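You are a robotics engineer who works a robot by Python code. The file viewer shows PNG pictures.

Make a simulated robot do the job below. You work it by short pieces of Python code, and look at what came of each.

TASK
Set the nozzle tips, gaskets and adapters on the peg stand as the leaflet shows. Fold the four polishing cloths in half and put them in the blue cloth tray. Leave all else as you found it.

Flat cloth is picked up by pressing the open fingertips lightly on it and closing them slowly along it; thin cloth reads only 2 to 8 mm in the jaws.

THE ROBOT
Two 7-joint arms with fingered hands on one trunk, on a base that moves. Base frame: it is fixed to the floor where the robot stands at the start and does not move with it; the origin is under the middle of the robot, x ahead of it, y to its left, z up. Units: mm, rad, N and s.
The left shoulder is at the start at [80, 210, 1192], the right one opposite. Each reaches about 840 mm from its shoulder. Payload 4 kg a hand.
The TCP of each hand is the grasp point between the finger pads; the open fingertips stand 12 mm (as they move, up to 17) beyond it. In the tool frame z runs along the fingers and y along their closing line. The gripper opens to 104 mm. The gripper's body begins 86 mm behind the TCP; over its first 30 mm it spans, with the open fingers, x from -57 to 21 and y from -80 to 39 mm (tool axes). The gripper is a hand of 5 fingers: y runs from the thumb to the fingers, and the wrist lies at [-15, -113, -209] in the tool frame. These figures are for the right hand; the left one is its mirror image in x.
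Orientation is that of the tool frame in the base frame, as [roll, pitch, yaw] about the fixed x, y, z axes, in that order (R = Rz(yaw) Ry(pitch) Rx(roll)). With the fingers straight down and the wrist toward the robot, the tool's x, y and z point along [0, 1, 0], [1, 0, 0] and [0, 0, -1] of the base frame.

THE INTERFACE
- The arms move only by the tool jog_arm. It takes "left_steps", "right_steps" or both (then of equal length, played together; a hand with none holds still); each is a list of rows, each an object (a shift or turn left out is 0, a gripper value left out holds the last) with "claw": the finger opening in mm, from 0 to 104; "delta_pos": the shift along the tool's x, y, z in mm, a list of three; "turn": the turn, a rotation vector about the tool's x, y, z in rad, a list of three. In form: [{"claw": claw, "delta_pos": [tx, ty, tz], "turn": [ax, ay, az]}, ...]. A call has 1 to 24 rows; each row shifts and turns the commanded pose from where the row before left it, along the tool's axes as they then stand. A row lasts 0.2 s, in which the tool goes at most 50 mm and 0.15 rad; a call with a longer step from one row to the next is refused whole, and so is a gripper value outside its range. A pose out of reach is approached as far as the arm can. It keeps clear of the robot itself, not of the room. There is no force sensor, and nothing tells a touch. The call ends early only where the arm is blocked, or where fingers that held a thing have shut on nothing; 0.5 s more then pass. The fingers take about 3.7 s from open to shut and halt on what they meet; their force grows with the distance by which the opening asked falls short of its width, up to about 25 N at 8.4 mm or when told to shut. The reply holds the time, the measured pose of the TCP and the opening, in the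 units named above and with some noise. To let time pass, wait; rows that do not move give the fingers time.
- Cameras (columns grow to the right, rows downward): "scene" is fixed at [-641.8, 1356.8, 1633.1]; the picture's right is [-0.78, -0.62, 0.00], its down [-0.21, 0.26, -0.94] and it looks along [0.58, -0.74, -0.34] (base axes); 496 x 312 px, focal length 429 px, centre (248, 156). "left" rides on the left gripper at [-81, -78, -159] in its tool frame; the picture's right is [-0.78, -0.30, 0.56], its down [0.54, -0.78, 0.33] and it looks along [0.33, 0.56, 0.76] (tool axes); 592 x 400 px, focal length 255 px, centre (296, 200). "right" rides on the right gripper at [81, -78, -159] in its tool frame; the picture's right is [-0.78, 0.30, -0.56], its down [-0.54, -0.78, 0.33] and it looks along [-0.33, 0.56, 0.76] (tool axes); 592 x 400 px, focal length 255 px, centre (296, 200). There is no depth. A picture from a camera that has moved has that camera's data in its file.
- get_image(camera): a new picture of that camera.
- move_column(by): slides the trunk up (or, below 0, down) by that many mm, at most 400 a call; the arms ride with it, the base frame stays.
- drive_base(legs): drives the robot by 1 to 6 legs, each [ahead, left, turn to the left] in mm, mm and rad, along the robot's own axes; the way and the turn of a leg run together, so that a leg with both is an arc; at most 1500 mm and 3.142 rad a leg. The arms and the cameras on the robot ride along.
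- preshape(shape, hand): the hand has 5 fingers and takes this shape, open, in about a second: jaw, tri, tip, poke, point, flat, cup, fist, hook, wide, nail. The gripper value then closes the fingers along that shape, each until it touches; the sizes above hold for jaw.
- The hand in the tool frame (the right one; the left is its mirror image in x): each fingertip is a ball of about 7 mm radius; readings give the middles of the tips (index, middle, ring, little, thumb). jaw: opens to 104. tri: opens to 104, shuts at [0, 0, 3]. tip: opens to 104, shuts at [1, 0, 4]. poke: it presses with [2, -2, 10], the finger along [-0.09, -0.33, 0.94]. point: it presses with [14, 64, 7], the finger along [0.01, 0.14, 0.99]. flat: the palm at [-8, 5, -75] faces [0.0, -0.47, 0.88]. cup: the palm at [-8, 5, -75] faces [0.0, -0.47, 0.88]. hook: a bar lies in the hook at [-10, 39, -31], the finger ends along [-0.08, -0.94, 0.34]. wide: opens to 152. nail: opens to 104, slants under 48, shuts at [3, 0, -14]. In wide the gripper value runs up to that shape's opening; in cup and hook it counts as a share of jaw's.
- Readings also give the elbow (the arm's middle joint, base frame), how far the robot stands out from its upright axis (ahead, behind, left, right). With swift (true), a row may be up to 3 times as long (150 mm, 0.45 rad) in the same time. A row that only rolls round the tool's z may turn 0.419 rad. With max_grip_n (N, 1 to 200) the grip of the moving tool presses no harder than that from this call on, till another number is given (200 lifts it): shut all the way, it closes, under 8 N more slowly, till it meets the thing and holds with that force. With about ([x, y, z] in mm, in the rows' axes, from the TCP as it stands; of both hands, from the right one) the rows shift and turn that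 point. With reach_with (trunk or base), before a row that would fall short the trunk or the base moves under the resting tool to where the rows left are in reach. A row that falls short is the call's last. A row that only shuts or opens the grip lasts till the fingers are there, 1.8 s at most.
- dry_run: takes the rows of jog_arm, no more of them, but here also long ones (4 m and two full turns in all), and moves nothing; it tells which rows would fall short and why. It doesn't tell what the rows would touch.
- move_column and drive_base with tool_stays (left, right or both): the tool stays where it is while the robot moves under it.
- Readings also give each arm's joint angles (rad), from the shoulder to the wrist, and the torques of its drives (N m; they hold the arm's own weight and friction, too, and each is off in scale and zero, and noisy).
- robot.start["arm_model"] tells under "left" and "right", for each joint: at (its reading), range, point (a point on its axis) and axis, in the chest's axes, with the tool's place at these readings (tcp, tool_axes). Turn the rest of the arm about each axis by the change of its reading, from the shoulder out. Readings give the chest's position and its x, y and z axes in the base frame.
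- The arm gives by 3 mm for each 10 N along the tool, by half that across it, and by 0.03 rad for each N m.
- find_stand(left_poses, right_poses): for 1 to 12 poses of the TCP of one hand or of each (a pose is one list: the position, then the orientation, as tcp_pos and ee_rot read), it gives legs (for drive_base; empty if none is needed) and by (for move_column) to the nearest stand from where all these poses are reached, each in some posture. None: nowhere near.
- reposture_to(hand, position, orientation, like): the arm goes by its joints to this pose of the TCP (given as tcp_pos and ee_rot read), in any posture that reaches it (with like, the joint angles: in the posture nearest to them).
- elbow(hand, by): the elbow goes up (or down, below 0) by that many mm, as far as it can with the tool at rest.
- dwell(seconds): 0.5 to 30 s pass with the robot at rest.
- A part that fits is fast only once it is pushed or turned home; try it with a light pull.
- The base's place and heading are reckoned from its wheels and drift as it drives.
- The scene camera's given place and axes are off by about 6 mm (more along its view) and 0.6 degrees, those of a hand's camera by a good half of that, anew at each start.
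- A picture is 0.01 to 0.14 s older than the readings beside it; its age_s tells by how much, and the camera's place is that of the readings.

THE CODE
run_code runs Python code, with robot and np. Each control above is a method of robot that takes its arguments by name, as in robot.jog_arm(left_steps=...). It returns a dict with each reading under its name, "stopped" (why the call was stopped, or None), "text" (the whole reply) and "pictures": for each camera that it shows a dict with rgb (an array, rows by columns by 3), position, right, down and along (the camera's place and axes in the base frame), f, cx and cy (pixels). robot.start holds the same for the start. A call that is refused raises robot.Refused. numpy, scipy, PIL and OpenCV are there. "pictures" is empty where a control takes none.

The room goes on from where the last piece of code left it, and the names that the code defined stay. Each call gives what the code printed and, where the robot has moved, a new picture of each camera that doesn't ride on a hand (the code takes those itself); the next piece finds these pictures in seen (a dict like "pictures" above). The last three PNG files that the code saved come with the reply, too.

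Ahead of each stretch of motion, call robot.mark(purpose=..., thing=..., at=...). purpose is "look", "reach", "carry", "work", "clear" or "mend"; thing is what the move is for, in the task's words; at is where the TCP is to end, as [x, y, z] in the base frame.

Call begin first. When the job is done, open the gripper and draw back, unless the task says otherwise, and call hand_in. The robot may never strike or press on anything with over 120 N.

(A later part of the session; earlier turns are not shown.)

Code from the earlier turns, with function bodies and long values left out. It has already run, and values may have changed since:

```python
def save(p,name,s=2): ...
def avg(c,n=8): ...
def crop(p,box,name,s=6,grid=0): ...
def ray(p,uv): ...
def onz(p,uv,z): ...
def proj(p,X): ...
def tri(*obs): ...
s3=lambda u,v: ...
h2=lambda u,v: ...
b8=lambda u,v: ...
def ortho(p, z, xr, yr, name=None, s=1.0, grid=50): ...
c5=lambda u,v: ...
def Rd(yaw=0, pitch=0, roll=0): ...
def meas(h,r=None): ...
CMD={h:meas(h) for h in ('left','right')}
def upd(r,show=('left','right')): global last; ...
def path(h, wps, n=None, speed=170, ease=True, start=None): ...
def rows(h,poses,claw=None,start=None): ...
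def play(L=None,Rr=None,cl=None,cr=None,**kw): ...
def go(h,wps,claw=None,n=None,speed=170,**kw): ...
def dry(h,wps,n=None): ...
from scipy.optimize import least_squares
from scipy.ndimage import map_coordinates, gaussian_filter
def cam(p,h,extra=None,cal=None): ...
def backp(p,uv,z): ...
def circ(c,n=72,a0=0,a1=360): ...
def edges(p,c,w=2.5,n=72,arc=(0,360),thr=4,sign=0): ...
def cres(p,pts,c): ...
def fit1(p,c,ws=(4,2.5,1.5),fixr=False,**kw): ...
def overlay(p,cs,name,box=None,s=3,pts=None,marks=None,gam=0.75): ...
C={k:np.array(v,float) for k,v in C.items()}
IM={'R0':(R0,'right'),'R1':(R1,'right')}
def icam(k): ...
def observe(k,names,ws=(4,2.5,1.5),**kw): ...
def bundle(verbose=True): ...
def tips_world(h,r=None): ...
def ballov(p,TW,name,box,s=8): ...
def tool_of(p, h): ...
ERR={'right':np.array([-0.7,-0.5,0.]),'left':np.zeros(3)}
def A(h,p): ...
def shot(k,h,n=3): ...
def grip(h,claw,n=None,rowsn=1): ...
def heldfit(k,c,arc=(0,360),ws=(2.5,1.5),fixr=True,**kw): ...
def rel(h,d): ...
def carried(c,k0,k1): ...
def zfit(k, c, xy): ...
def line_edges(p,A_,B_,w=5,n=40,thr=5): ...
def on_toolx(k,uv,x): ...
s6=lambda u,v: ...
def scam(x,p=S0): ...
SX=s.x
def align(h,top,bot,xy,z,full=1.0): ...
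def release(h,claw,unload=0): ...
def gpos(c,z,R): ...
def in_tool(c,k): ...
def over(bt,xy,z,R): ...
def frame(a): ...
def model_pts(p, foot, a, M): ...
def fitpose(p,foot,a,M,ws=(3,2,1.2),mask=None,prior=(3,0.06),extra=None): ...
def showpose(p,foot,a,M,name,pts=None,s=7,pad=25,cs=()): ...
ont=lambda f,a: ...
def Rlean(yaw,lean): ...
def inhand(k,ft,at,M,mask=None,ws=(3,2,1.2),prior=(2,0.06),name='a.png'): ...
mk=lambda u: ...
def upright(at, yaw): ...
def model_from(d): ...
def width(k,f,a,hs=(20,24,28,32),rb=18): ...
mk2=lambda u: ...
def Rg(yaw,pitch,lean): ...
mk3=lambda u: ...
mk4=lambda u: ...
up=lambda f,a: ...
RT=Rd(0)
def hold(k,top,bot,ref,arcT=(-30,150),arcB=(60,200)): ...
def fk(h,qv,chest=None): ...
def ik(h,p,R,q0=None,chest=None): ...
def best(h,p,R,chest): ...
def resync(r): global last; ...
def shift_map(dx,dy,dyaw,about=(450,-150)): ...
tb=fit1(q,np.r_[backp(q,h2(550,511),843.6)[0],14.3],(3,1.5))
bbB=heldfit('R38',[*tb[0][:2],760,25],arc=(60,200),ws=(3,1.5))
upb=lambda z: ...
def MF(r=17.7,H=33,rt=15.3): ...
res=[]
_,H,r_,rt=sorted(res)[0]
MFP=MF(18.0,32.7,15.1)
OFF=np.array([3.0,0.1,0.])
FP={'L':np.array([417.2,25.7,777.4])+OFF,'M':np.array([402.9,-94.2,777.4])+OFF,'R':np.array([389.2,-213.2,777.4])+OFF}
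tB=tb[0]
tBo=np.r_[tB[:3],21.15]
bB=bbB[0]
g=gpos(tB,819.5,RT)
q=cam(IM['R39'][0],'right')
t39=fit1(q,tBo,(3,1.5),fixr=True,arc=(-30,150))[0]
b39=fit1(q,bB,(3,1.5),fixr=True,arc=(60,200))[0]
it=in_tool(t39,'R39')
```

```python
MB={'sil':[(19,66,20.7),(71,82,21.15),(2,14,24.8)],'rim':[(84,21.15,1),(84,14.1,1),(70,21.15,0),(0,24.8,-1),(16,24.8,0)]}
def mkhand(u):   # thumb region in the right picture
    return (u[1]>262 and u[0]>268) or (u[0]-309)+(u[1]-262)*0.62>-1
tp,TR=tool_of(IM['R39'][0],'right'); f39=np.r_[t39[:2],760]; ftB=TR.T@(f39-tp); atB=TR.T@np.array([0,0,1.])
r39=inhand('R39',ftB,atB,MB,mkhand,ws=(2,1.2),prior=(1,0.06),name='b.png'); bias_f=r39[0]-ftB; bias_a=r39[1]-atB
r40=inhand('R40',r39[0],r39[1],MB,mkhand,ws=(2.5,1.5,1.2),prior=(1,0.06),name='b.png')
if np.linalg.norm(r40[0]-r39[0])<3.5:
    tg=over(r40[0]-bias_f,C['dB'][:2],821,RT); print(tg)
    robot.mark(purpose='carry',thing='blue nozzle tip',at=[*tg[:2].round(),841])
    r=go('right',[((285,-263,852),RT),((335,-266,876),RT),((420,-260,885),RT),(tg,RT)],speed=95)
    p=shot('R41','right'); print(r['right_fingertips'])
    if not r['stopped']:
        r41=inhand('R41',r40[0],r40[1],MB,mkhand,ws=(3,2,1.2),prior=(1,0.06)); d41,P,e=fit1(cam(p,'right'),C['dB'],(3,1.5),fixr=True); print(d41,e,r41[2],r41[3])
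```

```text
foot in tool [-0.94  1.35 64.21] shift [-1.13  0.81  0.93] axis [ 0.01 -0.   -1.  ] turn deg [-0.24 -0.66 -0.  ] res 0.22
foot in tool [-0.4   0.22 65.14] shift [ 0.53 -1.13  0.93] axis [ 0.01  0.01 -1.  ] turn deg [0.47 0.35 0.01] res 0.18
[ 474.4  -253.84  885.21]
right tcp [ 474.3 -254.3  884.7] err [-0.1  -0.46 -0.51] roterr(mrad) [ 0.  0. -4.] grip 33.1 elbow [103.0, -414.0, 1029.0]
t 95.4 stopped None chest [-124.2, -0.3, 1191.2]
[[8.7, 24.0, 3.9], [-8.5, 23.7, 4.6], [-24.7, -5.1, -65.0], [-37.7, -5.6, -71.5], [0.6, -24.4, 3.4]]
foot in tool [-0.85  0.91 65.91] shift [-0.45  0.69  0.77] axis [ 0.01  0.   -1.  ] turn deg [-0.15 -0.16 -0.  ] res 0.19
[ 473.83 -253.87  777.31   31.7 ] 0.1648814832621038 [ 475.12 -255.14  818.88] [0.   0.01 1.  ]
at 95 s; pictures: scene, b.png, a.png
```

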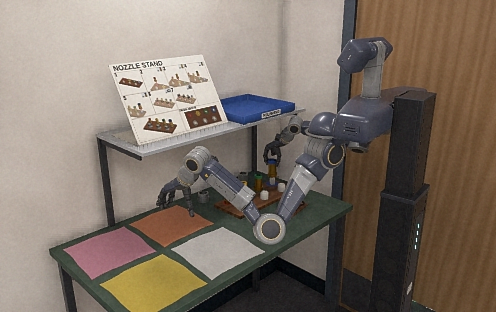

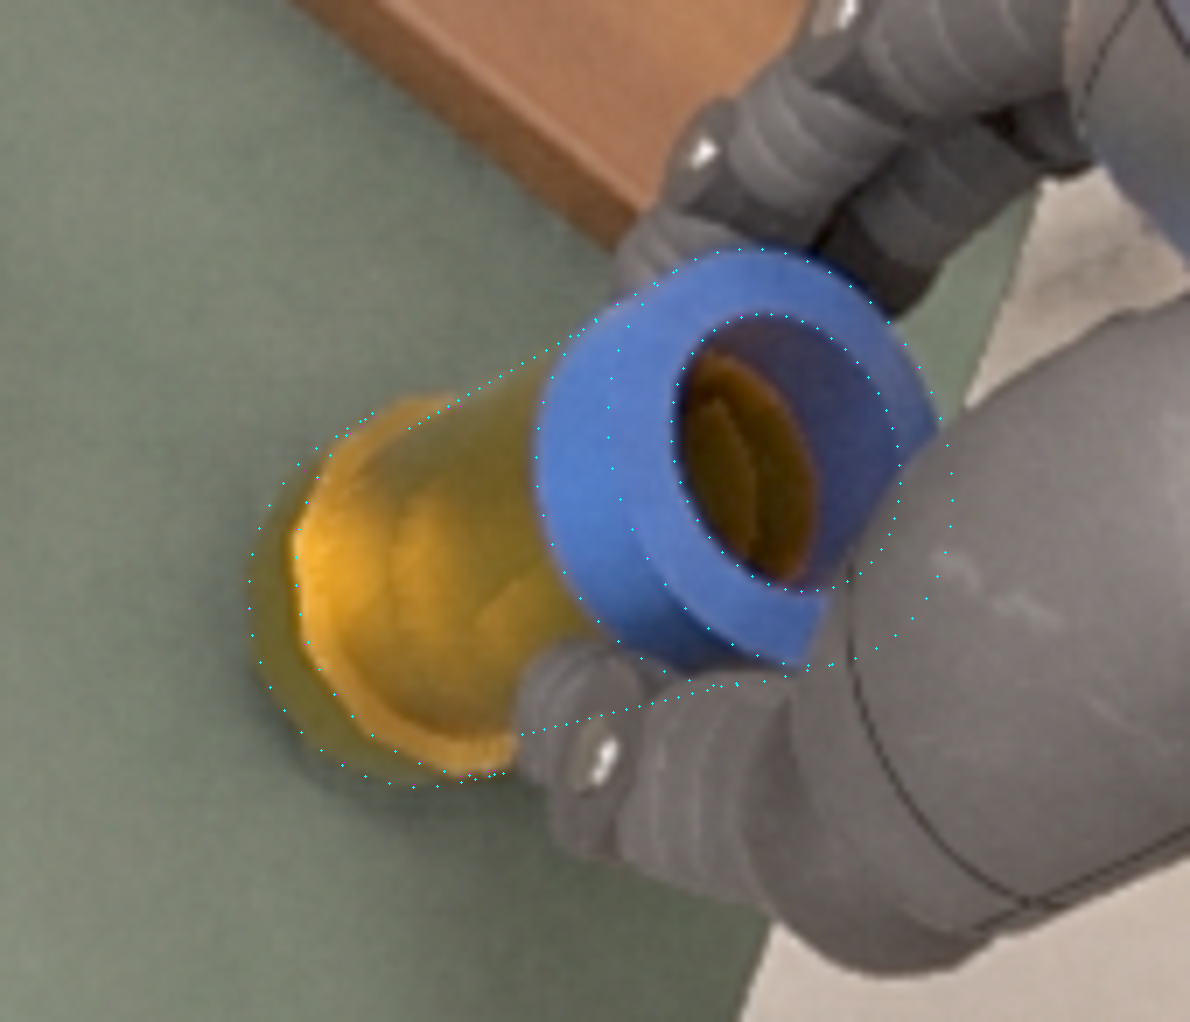

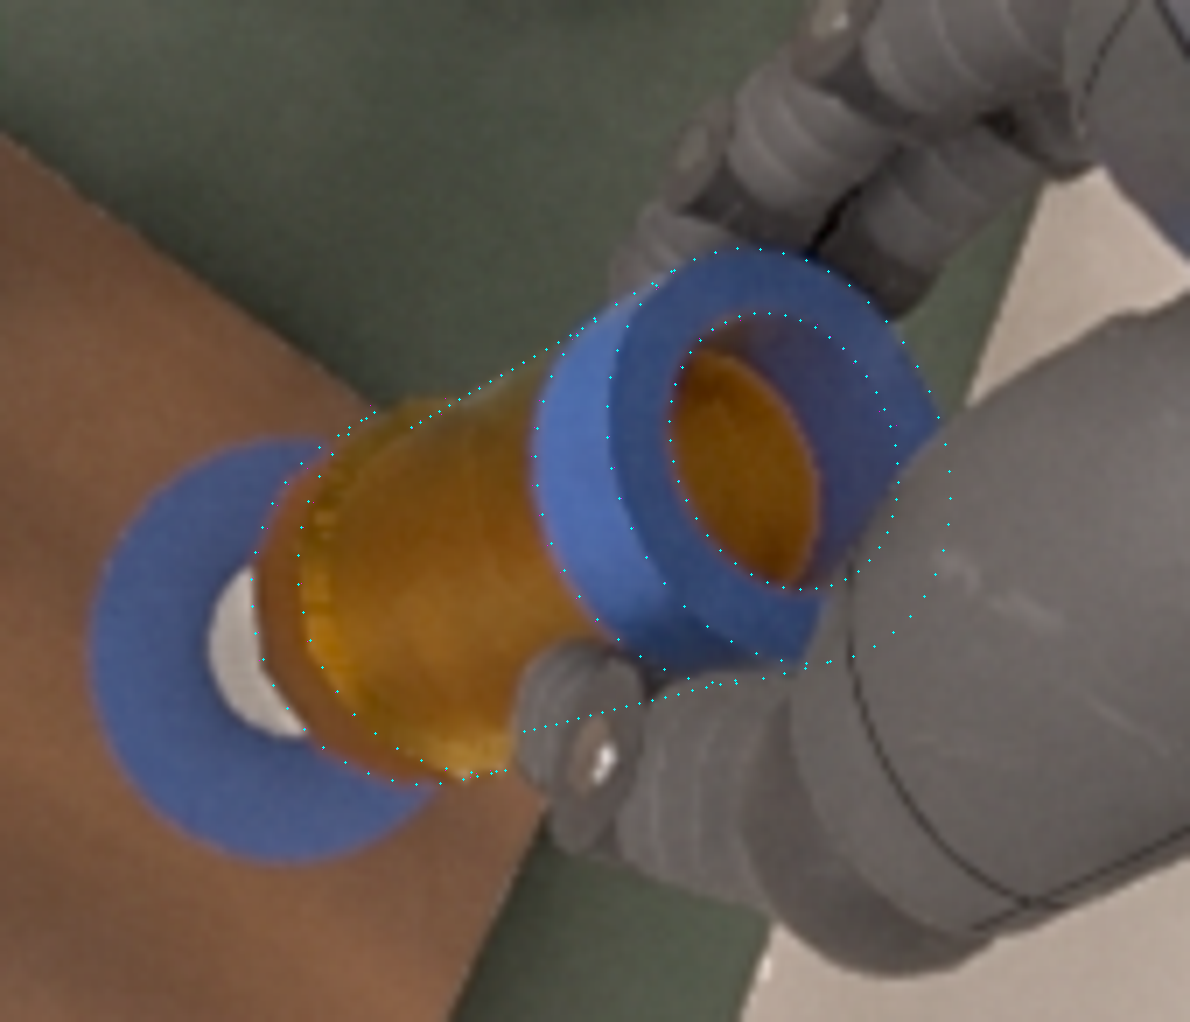

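```python
r=go('right',[(rel('right',(-0.1,-0.4,-5)),None),(rel('right',(-0.1,-0.4,-22)),None)],n=6)
shot('R42','right',2); r42=inhand('R42',r40[0],r40[1],MB,mkhand,ws=(3,2,1.2),prior=(1,0.06))
ez=(meas('right')[0]-CMD['right'][0])[2]; ok=ez<0.9 and np.linalg.norm(r42[0]-r41[0])<2.5; print('ok',ok)
if ok:
    r=go('right',[(rel('right',(0,0,-22.6)),None)],n=5)
    shot('R43','right',2); r43=inhand('R43',r40[0],r40[1],MB,mkhand,ws=(3,2,1.2),prior=(1,0.06)); print(r43[2])
```

```text
right tcp [ 474.  -254.6  863.1] err [-0.3  -0.36 -0.11] roterr(mrad) [ 0.  0. -4.] grip 33.1 elbow [97.0, -409.0, 1018.0]
t 97.0 stopped None chest [-124.1, -0.2, 1191.3]
foot in tool [-0.7   0.63 65.61] shift [-0.3   0.41  0.46] axis [ 0.01  0.   -1.  ] turn deg [-0.1 -0.1 -0. ] res 0.21
ok True
right tcp [ 474.  -254.6  842.4] err [-0.3  -0.36  1.79] roterr(mrad) [-0. -4. -4.] grip 33.1 elbow [92.0, -404.0, 1009.0]
t 98.2 stopped None chest [-124.9, -0.1, 1191.3]
foot in tool [-0.3   0.55 64.71] shift [ 0.1   0.33 -0.43] axis [ 0.01 -0.   -1.  ] turn deg [-0.52 -0.04 -0.  ] res 0.24
[ 474.51 -254.93  777.64]
at 98 s; pictures: scene, a.png
```

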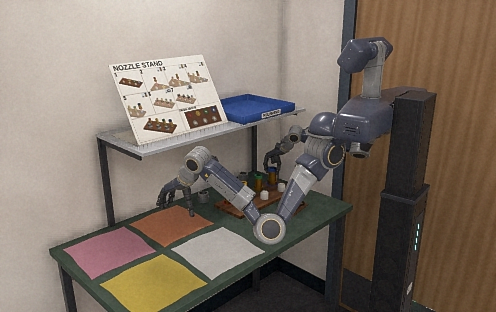

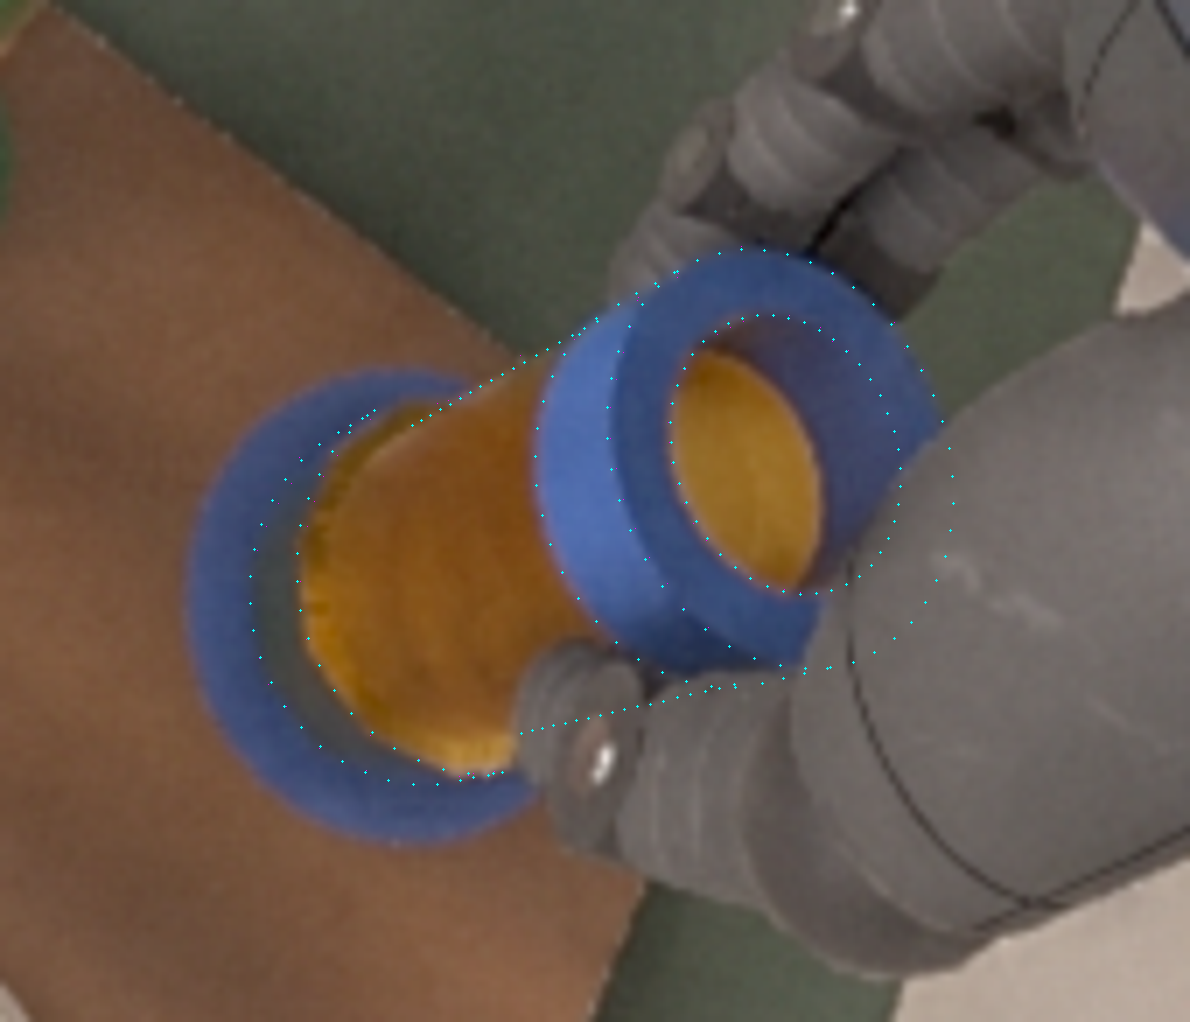

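```python
robot.mark(purpose='clear',thing='blue nozzle tip',at=[474,-254,885])
release('right',64,1.5)
ERR['right']=np.array([-0.3,-0.3,0.])
robot.mark(purpose='reach',thing='gasket',at=[257,-154,777])
r=go('right',[(rel('right',(0,0,34)),RT),((440,-240,888),RT),((330,-185,858),RT),(A('right',(257,-154.5,806)),RT)],claw=66,speed=170)
p=shot('R44','right'); q=cam(p,'right')
for z in (773,775.3,777.5):
    o=fit1(q,[258,-154.5,z,26.2],(3,1.5)); print(z,o[0],o[2])
o=fit1(q,[258,-154.5,775.3,26.2],(3,1.5)); i_=fit1(q,np.r_[o[0][:3],18.6],(2,1.2),arc=(60,240)); print(i_[0],i_[2])
overlay(q,[o[0],i_[0]],'a.png',(150,150,370,350),5)
q19=icam('R19'); g=C['g1o']-np.r_[OFF,0]
overlay(q19,[g,[g[0],g[1],g[2],18.6],[g[0],g[1],g[2]-4,18.6]],'b.png',(40,150,190,320),7,marks=[[278.5,14.5,760],[278.5,14.5,763],[221,12,763],[221,12,760]])
```

```text
right tcp [ 474.2 -254.5  842.3] err [-0.1  -0.26  0.19] roterr(mrad) [-2. -2. -4.] grip 64.1 elbow [93.0, -404.0, 1009.0]
t 100.0 stopped None chest [-124.7, -0.0, 1191.3]
right tcp [ 256.9 -153.2  806.3] err [-0.4  1.   0.3] roterr(mrad) [ 0.  0. -4.] grip 65.2 elbow [-40.9, -400.0, 958.0]
t 102.6 stopped None chest [-125.5, 0.2, 1191.2]
773 [ 257.78 -155.19  773.     27.28] 0.31957623241017247
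775.3 [ 257.73 -154.8   775.3    26.07] 0.2307859027855162
777.5 [ 256.76 -153.85  777.5    25.76] 0.22502201286528856
[ 257.38 -154.26  775.3    18.35] 0.2073781221357995
at 103 s; pictures: scene, a.png, b.png
```

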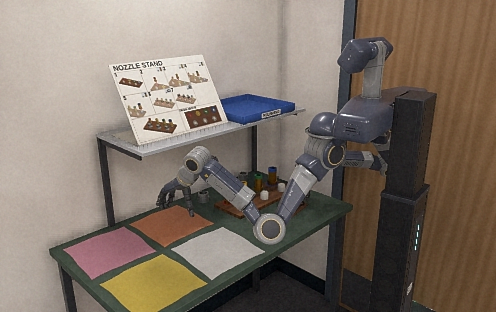

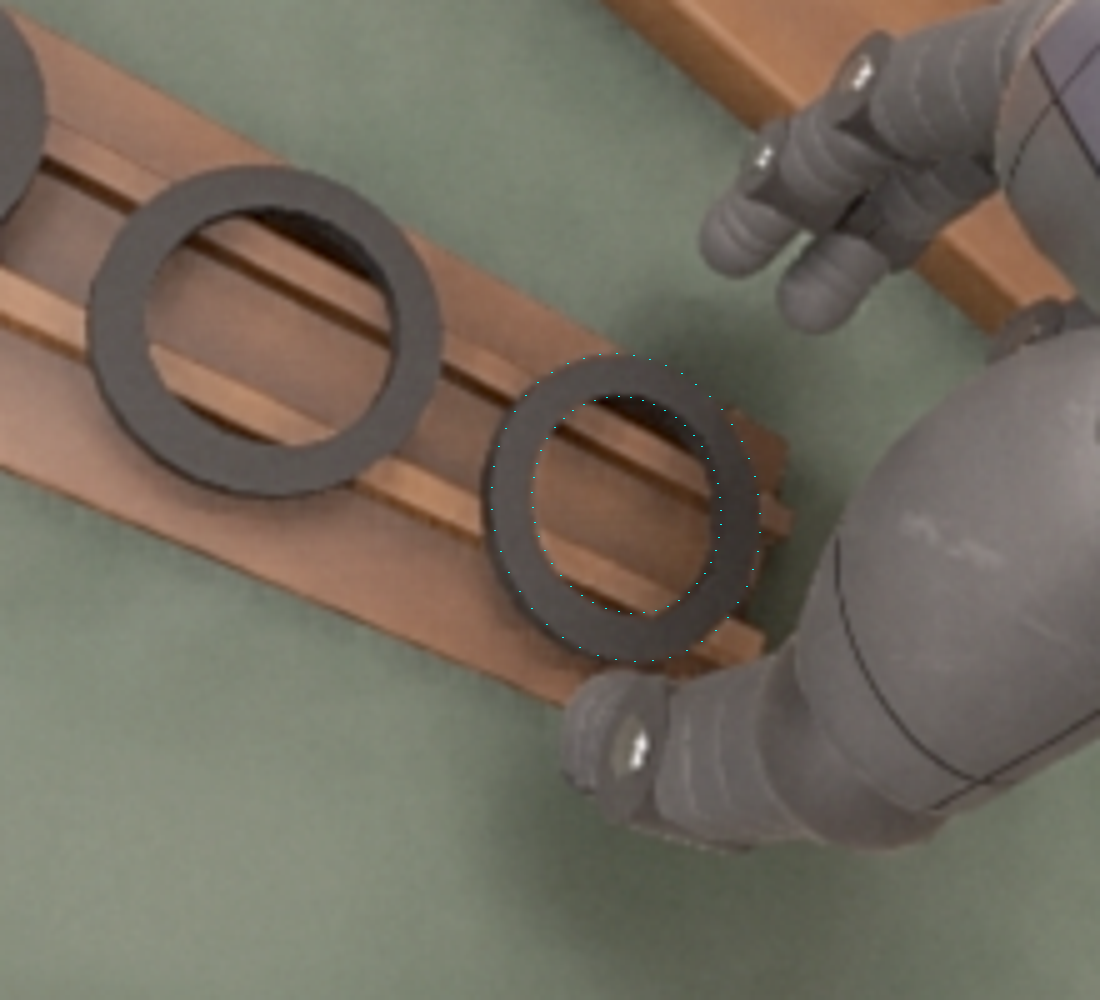

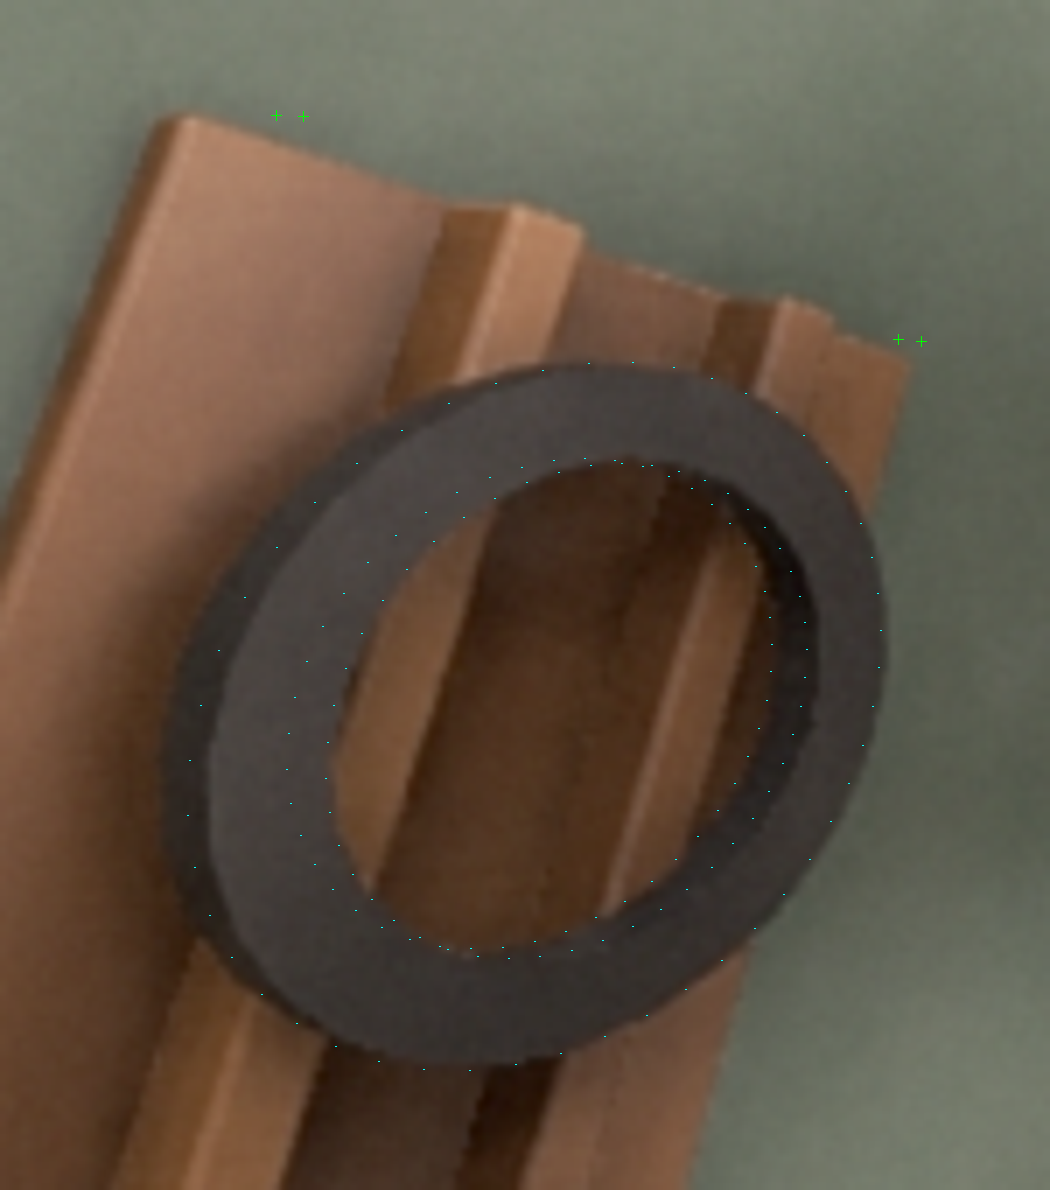

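```python
def fitring(q,c,z=776.8,ws=(3,1.5),far=(-110,30),near=(70,220)):
    # outer top edge on the far side, inner top edge on the near side: both are clean outlines
    x=np.array(c[:2],float)
    for w in ws:
        Po=edges(q,np.r_[x,z,25.5],w,40,far); Pi=edges(q,np.r_[x,z,18.5],w,40,near)
        s=least_squares(lambda v:np.r_[cres(q,Po,np.r_[v[:2],z,v[2]]),cres(q,Pi,np.r_[v[:2],z,v[3]]),(v[2]-25.5)*6,(v[3]-18.5)*6],np.r_[x,25.5,18.5],loss='cauchy',f_scale=0.3); x=s.x[:2]
    return np.r_[x,z,25.5],np.vstack([Po,Pi]),s.x[2:],np.median(np.abs(s.fun))
c3,P,rr,e=fitring(q,[257,-154]); print(c3,rr,e)
c2,P2,rr,e=fitring(q,[254.5,-89],far=(-30,110),near=(130,300)); print(c2,rr,e)
ERR['right']=np.array([-0.4,0.5,0.2])
def gpos2(c,z,R): return np.r_[c[:2],z]-R@np.array([0,0.6,3.4])
g=gpos2(c3,774.2,RT)
r=go('right',[(A('right',g),RT)],claw=62,n=4)
shot('R45','right',2); q=cam(IM['R45'][0],'right'); c45,P,rr,e=fitring(q,c3); it=in_tool(c45,'R45'); print(c45,rr,e,it)
if abs(it[0])<1.3 and abs(it[1]-0.6)<1.6:
    r=grip('right',0,5)
shot('R46','right',2); q=cam(IM['R46'][0],'right'); c46,P,rr,e=fitring(q,c45); print(c46,rr,e,in_tool(c46,'R46'))
overlay(q,[c46,np.r_[c46[:3],18.5]],'a.png',(220,170,360,320),7,P)
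```

```text
[ 256.87 -153.95  776.8    25.5 ] [26.12 18.5 ] 0.13538527623799967
[253.83 -89.52 776.8   25.5 ] [25.85 18.53] 0.17404495774401724
right tcp [ 256.8 -154.5  777.7] err [ 0.13 -0.05  0.3 ] roterr(mrad) [ 0.  0. -4.] grip 61.8 elbow [-46.0, -403.0, 960.0]
t 103.7 stopped None chest [-125.5, 0.2, 1191.2]
[ 256.87 -153.9   776.8    25.5 ] [26.05 18.49] 0.22575231704261783 [0.64 0.08 0.87]
right tcp [ 256.8 -154.3  777.9] err [0.13 0.15 0.5 ] roterr(mrad) [ 0.  0. -2.] grip 37.1 elbow [-46.0, -403.0, 960.0]
t 105.4 stopped None chest [-125.5, 0.2, 1191.2]
[[8.9, 23.4, 4.4], [-9.2, 23.4, 3.7], [-25.2, -6.6, -58.1], [-35.9, -8.2, -65.4], [0.2, -28.3, 3.2]]
[ 257.64 -153.89  776.8    25.5 ] [25.49 18.09] 0.43236705934759095 [0.44 0.91 1.13]
at 105 s; pictures: scene, a.png
```

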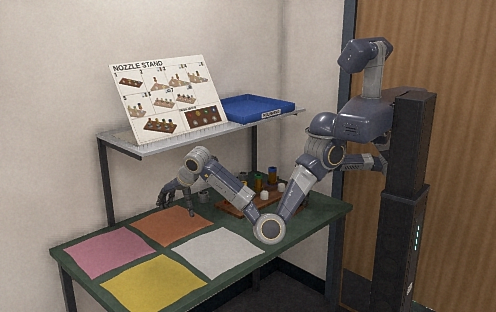

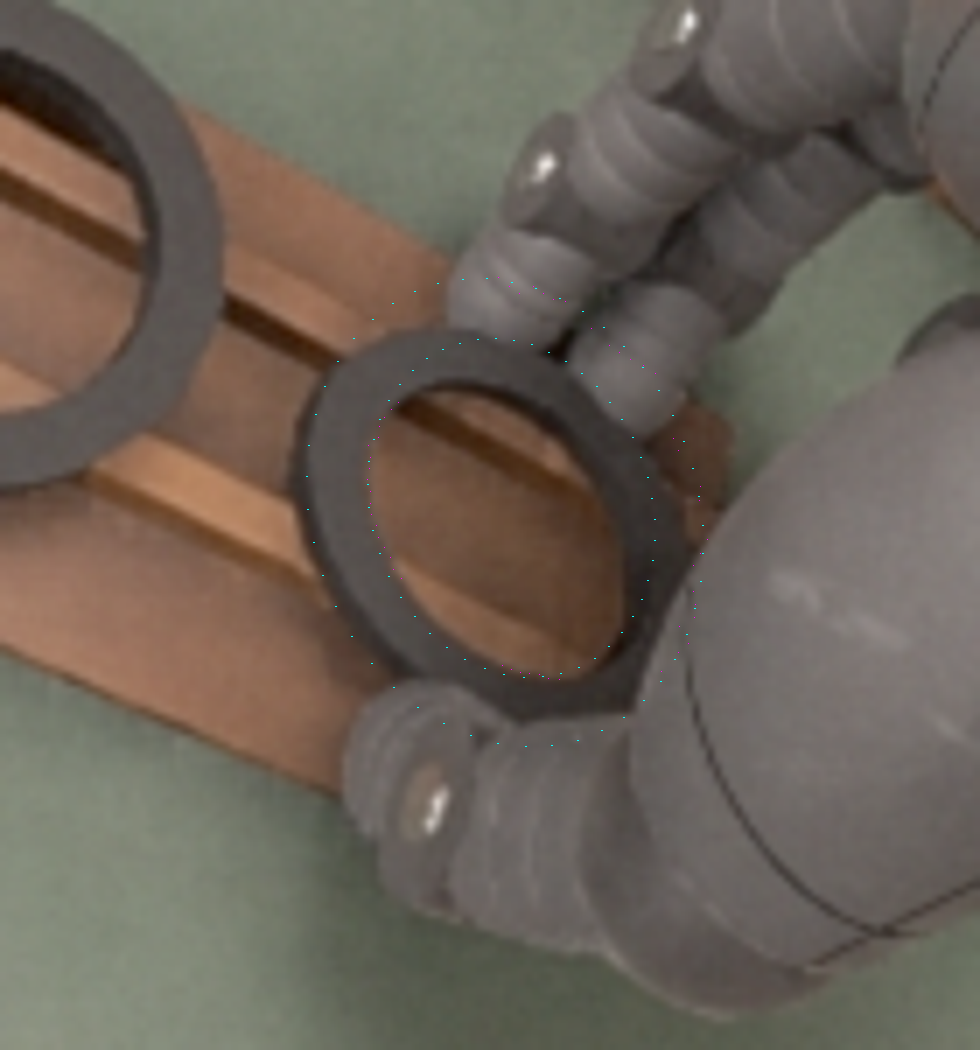

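```python
q=cam(shot('R46','right',5),'right'); qq=dict(q,rgb=(255*(q['rgb']/255.)**0.6).astype(np.uint8))
I=ortho(qq,776.8,(215,300),(-200,-105),None,11,10)
q5=cam(IM['R45'][0],'right'); I2=ortho(dict(q5,rgb=(255*(q5['rgb']/255.)**0.6).astype(np.uint8)),776.8,(215,300),(-200,-105),None,11,10)
I.save('a.png'); I2.save('b.png')
S=avg('scene',12); sc=scam(SX,S); overlay(sc,[],'c.png',(265,180,320,225),20,gam=0.6)
```

```text
at 105 s; pictures: a.png, b.png, c.png
```

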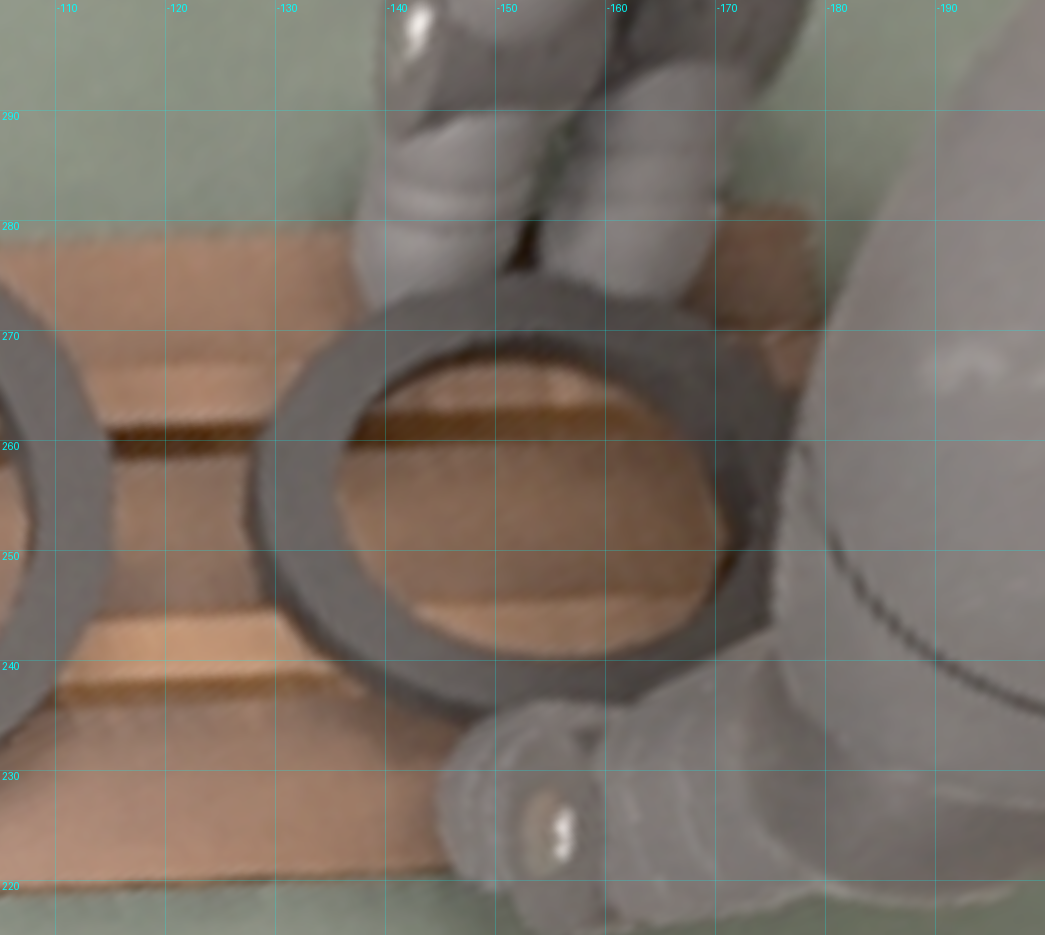

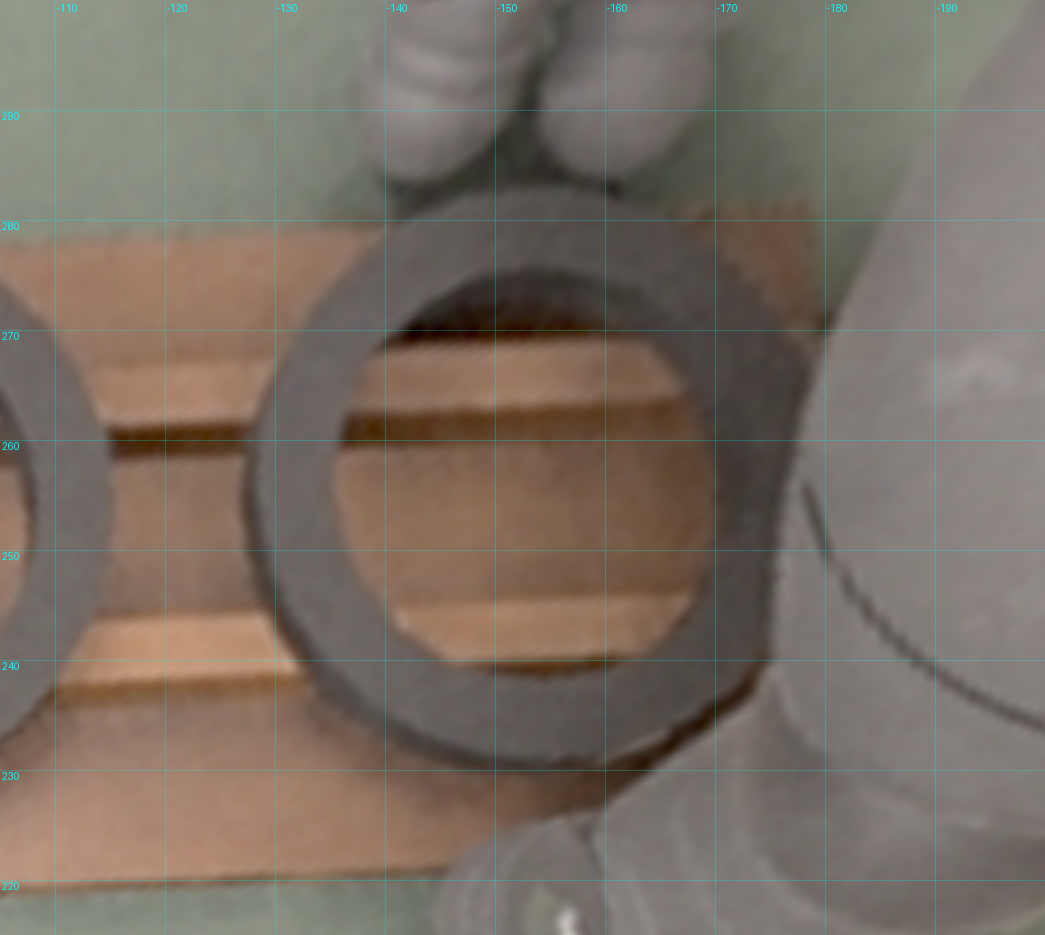

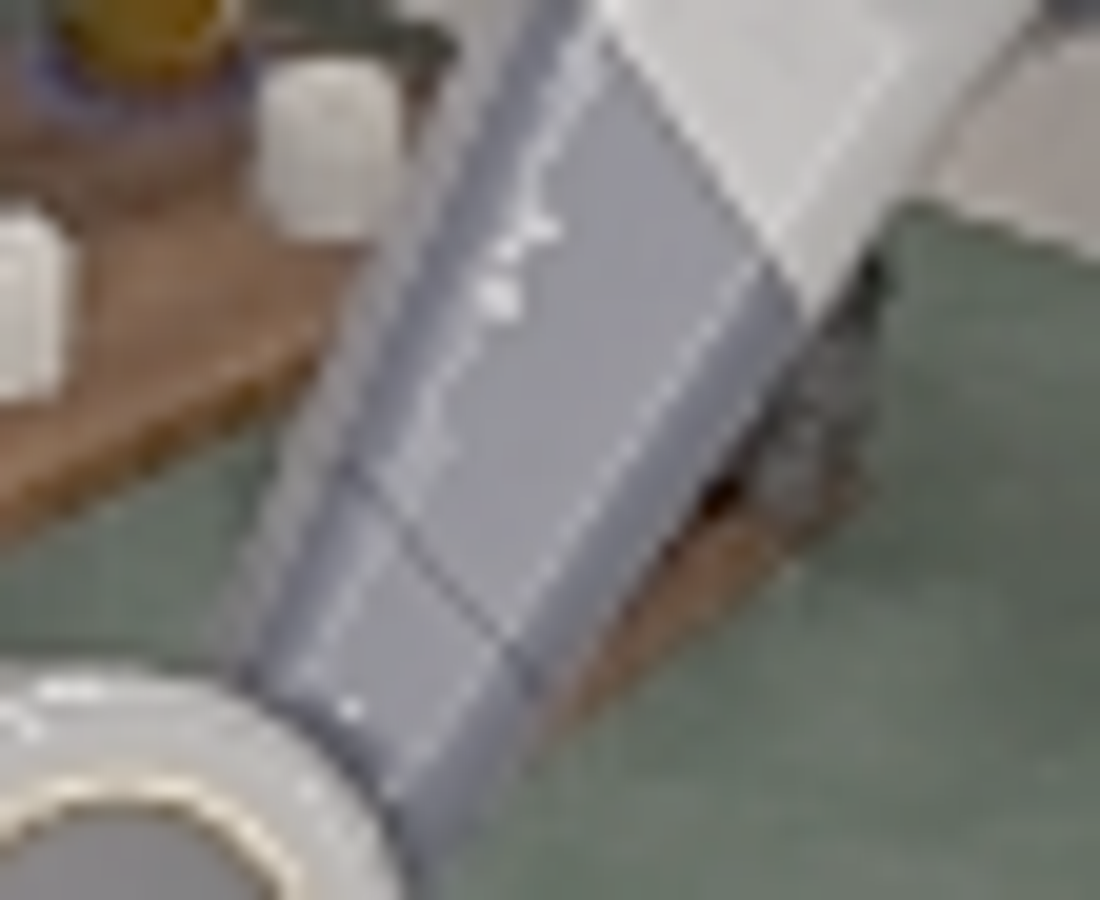

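```python
r=grip('right',46)
def fitell(q,c,z,ws=(3,1.5),sy=1.0,ax=np.array([1.,0])):
    # squashed ring: centre and scale along the closing line
    x=np.r_[c[:2],sy]; ay=np.array([-ax[1],ax[0]]); im=q['rgb'].astype(np.float32)
    th=np.radians(np.r_[np.arange(-75,-30,5),np.arange(30,50,4)]); th2=np.radians(np.arange(70,240,5)); th3=np.radians(np.arange(-20,21,40))
    TH=np.r_[th,th2]; RR=np.r_[np.full(len(th),25.9),np.full(len(th2),18.5)]
    def pts(v,t=TH): return np.c_[v[:2]+np.outer(RR*np.cos(t)*v[2],ax)+np.outer(RR*np.sin(t),ay),np.full(len(t),z)]
    for w in ws:
        uv=proj(q,pts(x)); t=proj(q,pts(x,TH+0.01))-uv; t/=np.linalg.norm(t,axis=1)[:,None]; N=np.c_[t[:,1],-t[:,0]]; s=np.arange(-w-1,w+1.01,0.1); idx=[];P=[]
        for k in range(len(uv)):
            Q=uv[k]+s[:,None]*N[k]; v=np.stack([map_coordinates(im[...,j],[Q[:,1],Q[:,0]],order=1) for j in range(3)],1)
            m=np.linalg.norm(np.gradient(gaussian_filter(v,(5,0),mode='nearest'),axis=0)*10,axis=1)[10:-10]; i=np.argmax(m)
            if m[i]>5 and 0<i<len(m)-1: idx.append(k);P.append(Q[10+i])
        P=np.array(P); so=least_squares(lambda v:((proj(q,pts(v))[idx]-P)*N[idx]).sum(1),x,loss='cauchy',f_scale=0.3,x_scale=[1,1,.03]); x=so.x
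    return x,P,np.median(np.abs(so.fun))
q=cam(shot('R47','right',3),'right'); x47,P,e=fitell(q,c45,776.8,sy=0.95); print(x47,e)
qq=dict(q,rgb=(255*(q['rgb']/255.)**0.6).astype(np.uint8)); ortho(qq,776.8,(215,300),(-200,-105),'a.png',11,10)
```

```text
right tcp [ 256.8 -154.3  778. ] err [0.13 0.15 0.6 ] roterr(mrad) [ 0.  0. -2.] grip 46.4 elbow [-46.0, -403.0, 960.0]
t 106.6 stopped None chest [-125.5, 0.2, 1191.2]
[[9.5, 29.8, 3.7], [-9.1, 29.7, 4.1], [-24.7, -7.7, -56.1], [-36.9, -7.9, -62.4], [0.0, -31.1, 2.9]]
[ 256.42 -154.25    0.95] 0.25454114820768
at 107 s; pictures: scene, a.png
```

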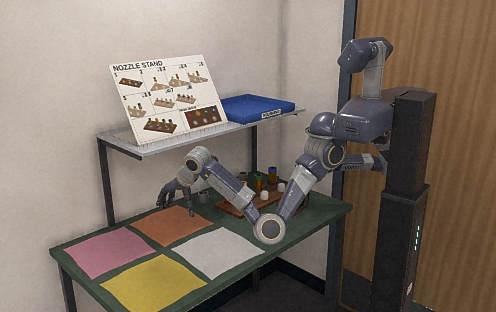

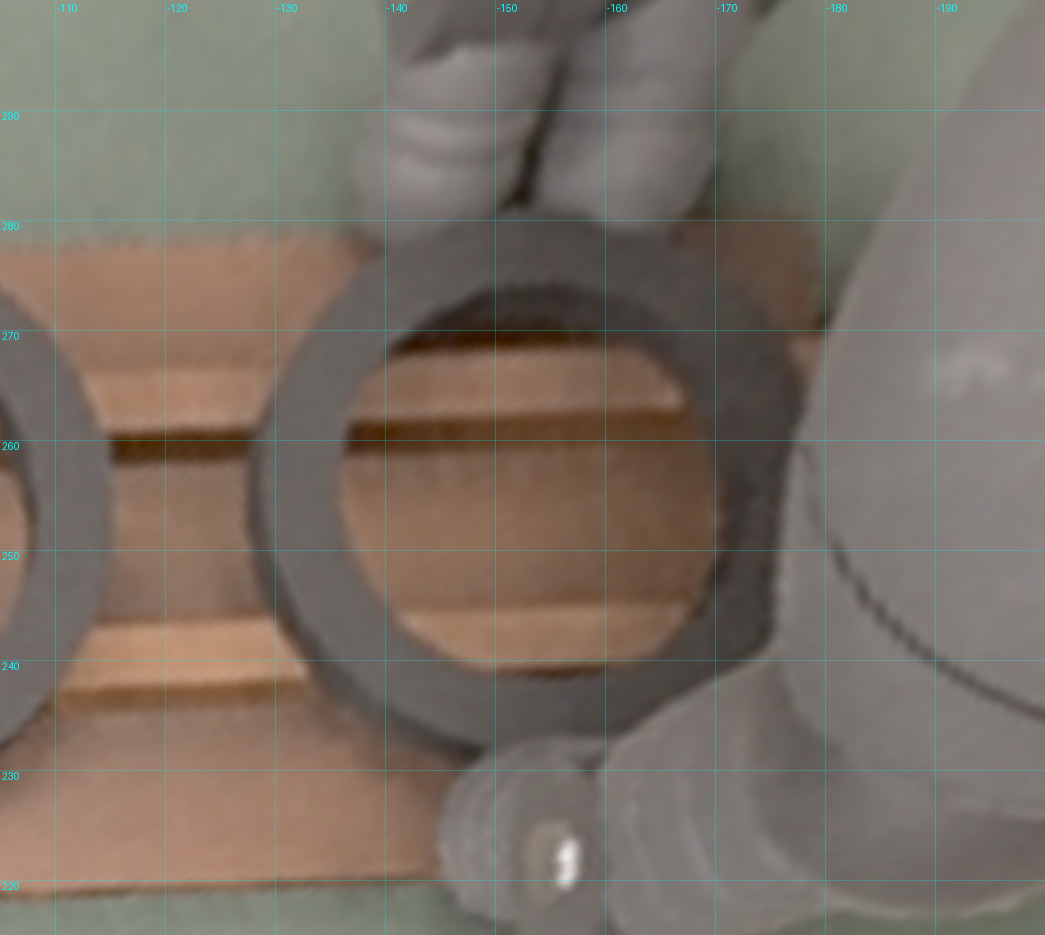

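```python
cT=in_tool(np.r_[x47[:2],776.8],'R47'); print(cT)
tg=over(cT,FP['R'][:2],822,RT)
robot.mark(purpose='carry',thing='gasket',at=[*tg[:2].round(),789])
r=go('right',[(rel('right',(0,0,12)),None)],n=3)
def ringheld(k,cT):
    tp,TR=tool_of(IM[k][0],'right'); q=cam(IM[k][0],'right'); c=tp+TR@cT; x,P,e=fitell(q,c,c[2],sy=0.95,ax=TR[:2,1]/np.linalg.norm(TR[:2,1])); print(k,'ring',x,c[2].round(1),'d',x[:2]-c[:2],'res',round(e,2)); return np.r_[x[:2],c[2]],P,x[2]
shot('R48','right',2); c48,P,s_=ringheld('R48',cT)
if np.linalg.norm(in_tool(c48,'R48')-cT)<1.5:
    ERR['right']=np.array([-0.1,0,0.2])
    r=go('right',[((285,-167,815),RT),((345,-193,828),RT),(A('right',tg),RT)],speed=100)
    q=cam(shot('R49','right',3),'right'); c49,P,s_=ringheld('R49',cT)
    for n in ('dB','dG'): print(n,fit1(q,C[n],(3,1.5),fixr=True)[0]-C[n])
    f,a,P2,e=fitpose(q,FP['R'],[0,0,1.],MFP,extra=upb(777.4),ws=(3,2,1.2),prior=(3,.1),mask=lambda u:np.linalg.norm(backp(q,u,c49[2]-2)[0][:2]-c49[:2])<29 or mkhand(u)); print('peg',f,e,FP['R'])
    showpose(q,f,a,MFP,'a.png',np.vstack([P,P2]),7,40,cs=[np.r_[c49,18.5]])
```

```text
[ 0.08 -0.33  1.23]
right tcp [ 256.6 -153.8  790.2] err [-0.07  0.65  0.8 ] roterr(mrad) [ 0.  0. -2.] grip 46.7 elbow [-44.0, -402.0, 960.0]
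t 107.7 stopped None chest [-125.5, 0.2, 1191.2]
R48 ring [ 256.23 -153.93    0.97] 788.8 d [-0.01 -0.  ] res 0.22
right tcp [ 392.5 -213.3  823.6] err [-0.13 -0.12  0.57] roterr(mrad) [ 0.  0. -4.] grip 46.4 elbow [38.0, -402.0, 975.0]
t 110.3 stopped None chest [-125.0, 0.1, 1191.2]
R49 ring [ 391.91 -213.36    0.95] 822.3 d [-0.05  0.02] res 0.25
dB [ 0.3  -2.64  0.    0.  ]
dG [-0.13 -0.62  0.    0.  ]
peg [ 391.98 -213.76  777.41] 0.09312176205230399 [ 392.2 -213.1  777.4]
at 110 s; pictures: scene, a.png
```

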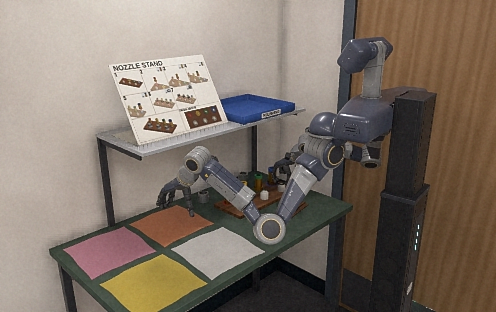

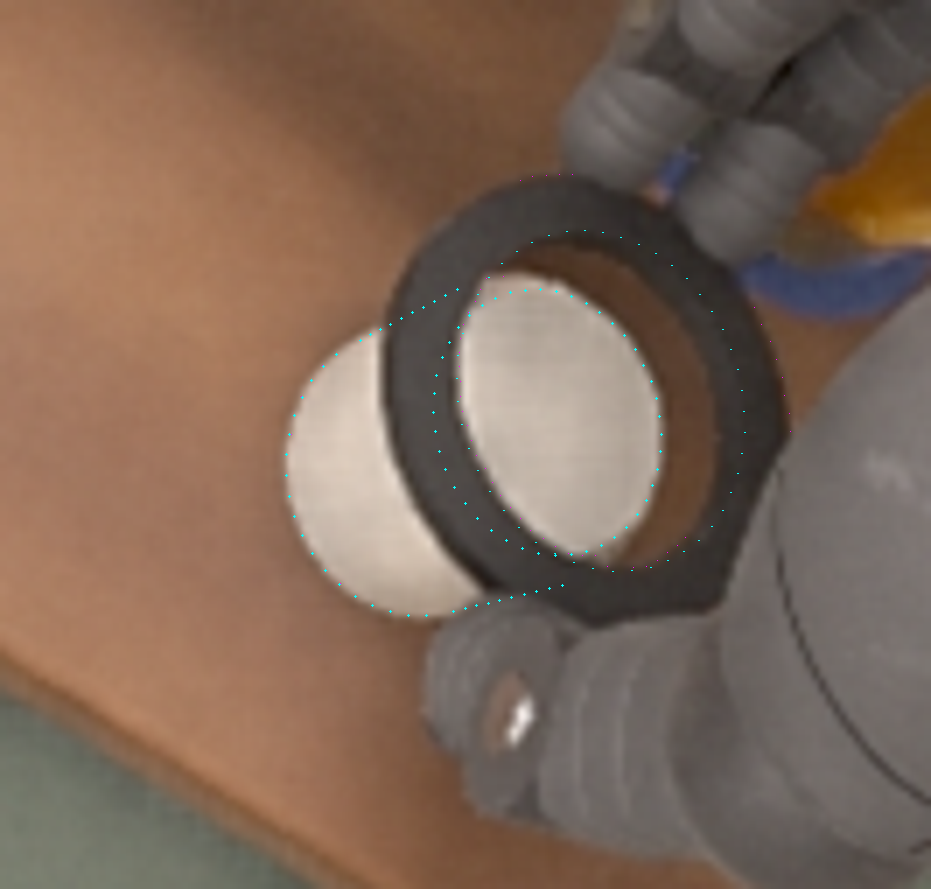

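```python
d=np.r_[f[:2]-c49[:2],0]
r=go('right',[(rel('right',d+[0,0,-5]),None),(rel('right',d+[0,0,-19]),None)],n=6)
q=cam(shot('R50','right',2),'right'); c50,P,s_=ringheld('R50',cT)
overlay(q,[np.r_[c50,18.5],np.r_[c50,25.9]],'a.png',(220,170,360,320),7,P)
```

```text
right tcp [ 392.7 -213.8  804. ] err [-0.01 -0.23 -0.03] roterr(mrad) [-0. -2. -4.] grip 47.6 elbow [33.0, -399.0, 972.0]
t 112.0 stopped None chest [-125.0, 0.1, 1191.4]
R50 ring [ 392.03 -213.5     1.01] 802.7 d [-0.25  0.3 ] res 0.15
at 112 s; pictures: scene, a.png
```

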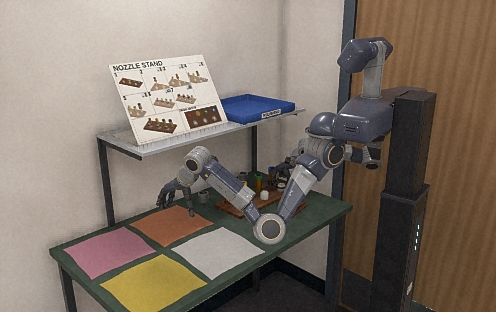

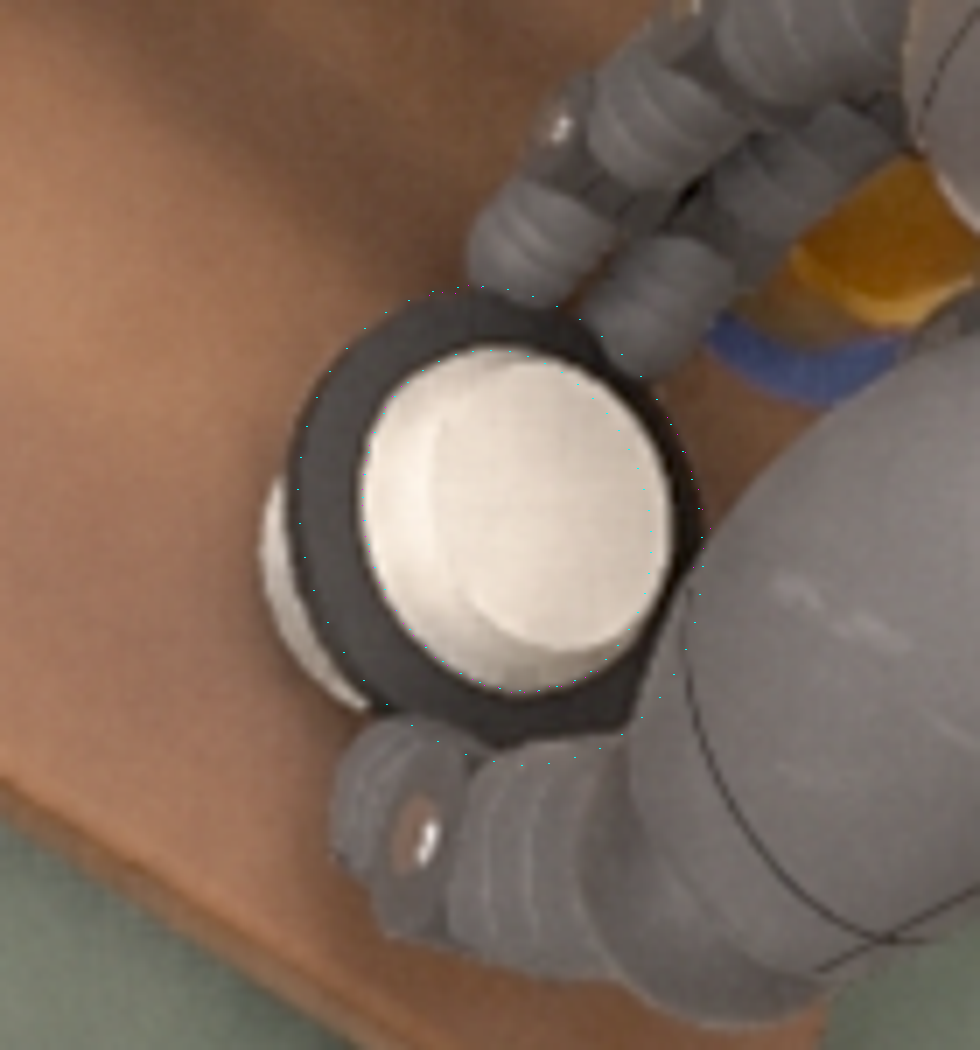

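```python
r=go('right',[(rel('right',(0,0,-14.6)),None)],n=4)
robot.mark(purpose='clear',thing='gasket',at=[392,-213,830])
release('right',60)
q=cam(shot('R51','right',2),'right')
def ringz(q,xy,z0=782.6):
    c=fit1(q,[xy[0],xy[1],z0,25.9],(3,1.5),fixr=True,arc=(-20,60))[0]; ci=fit1(q,[xy[0],xy[1],z0,18.3],(3,1.5),fixr=True,arc=(80,190))[0]
    o=q['position']; d=ci[:3]-o; t=((np.array(xy)-o[:2])@d[:2])/(d[:2]@d[:2]); return (o+t*d)
print('gasket top',ringz(q,f[:2]))
overlay(q,[[*f[:2],782.5,25.9],[*f[:2],782.5,18.3],[*f[:2],777.5,25.9]],'a.png',(220,170,360,320),7)
```

```text
right tcp [ 392.6 -213.6  789.7] err [-0.11 -0.03  0.27] roterr(mrad) [-2. -2. -4.] grip 45.8 elbow [28.0, -395.0, 967.0]
t 113.4 stopped None chest [-125.1, 0.1, 1191.4]
right tcp [ 392.4 -213.6  789.4] err [-0.31 -0.03 -0.03] roterr(mrad) [-0. -2. -4.] grip 60.0 elbow [28.0, -395.0, 967.0]
t 114.2 stopped None chest [-125.0, 0.1, 1191.4]
gasket top [ 392.06 -213.67  782.06]
at 114 s; pictures: scene, a.png
```

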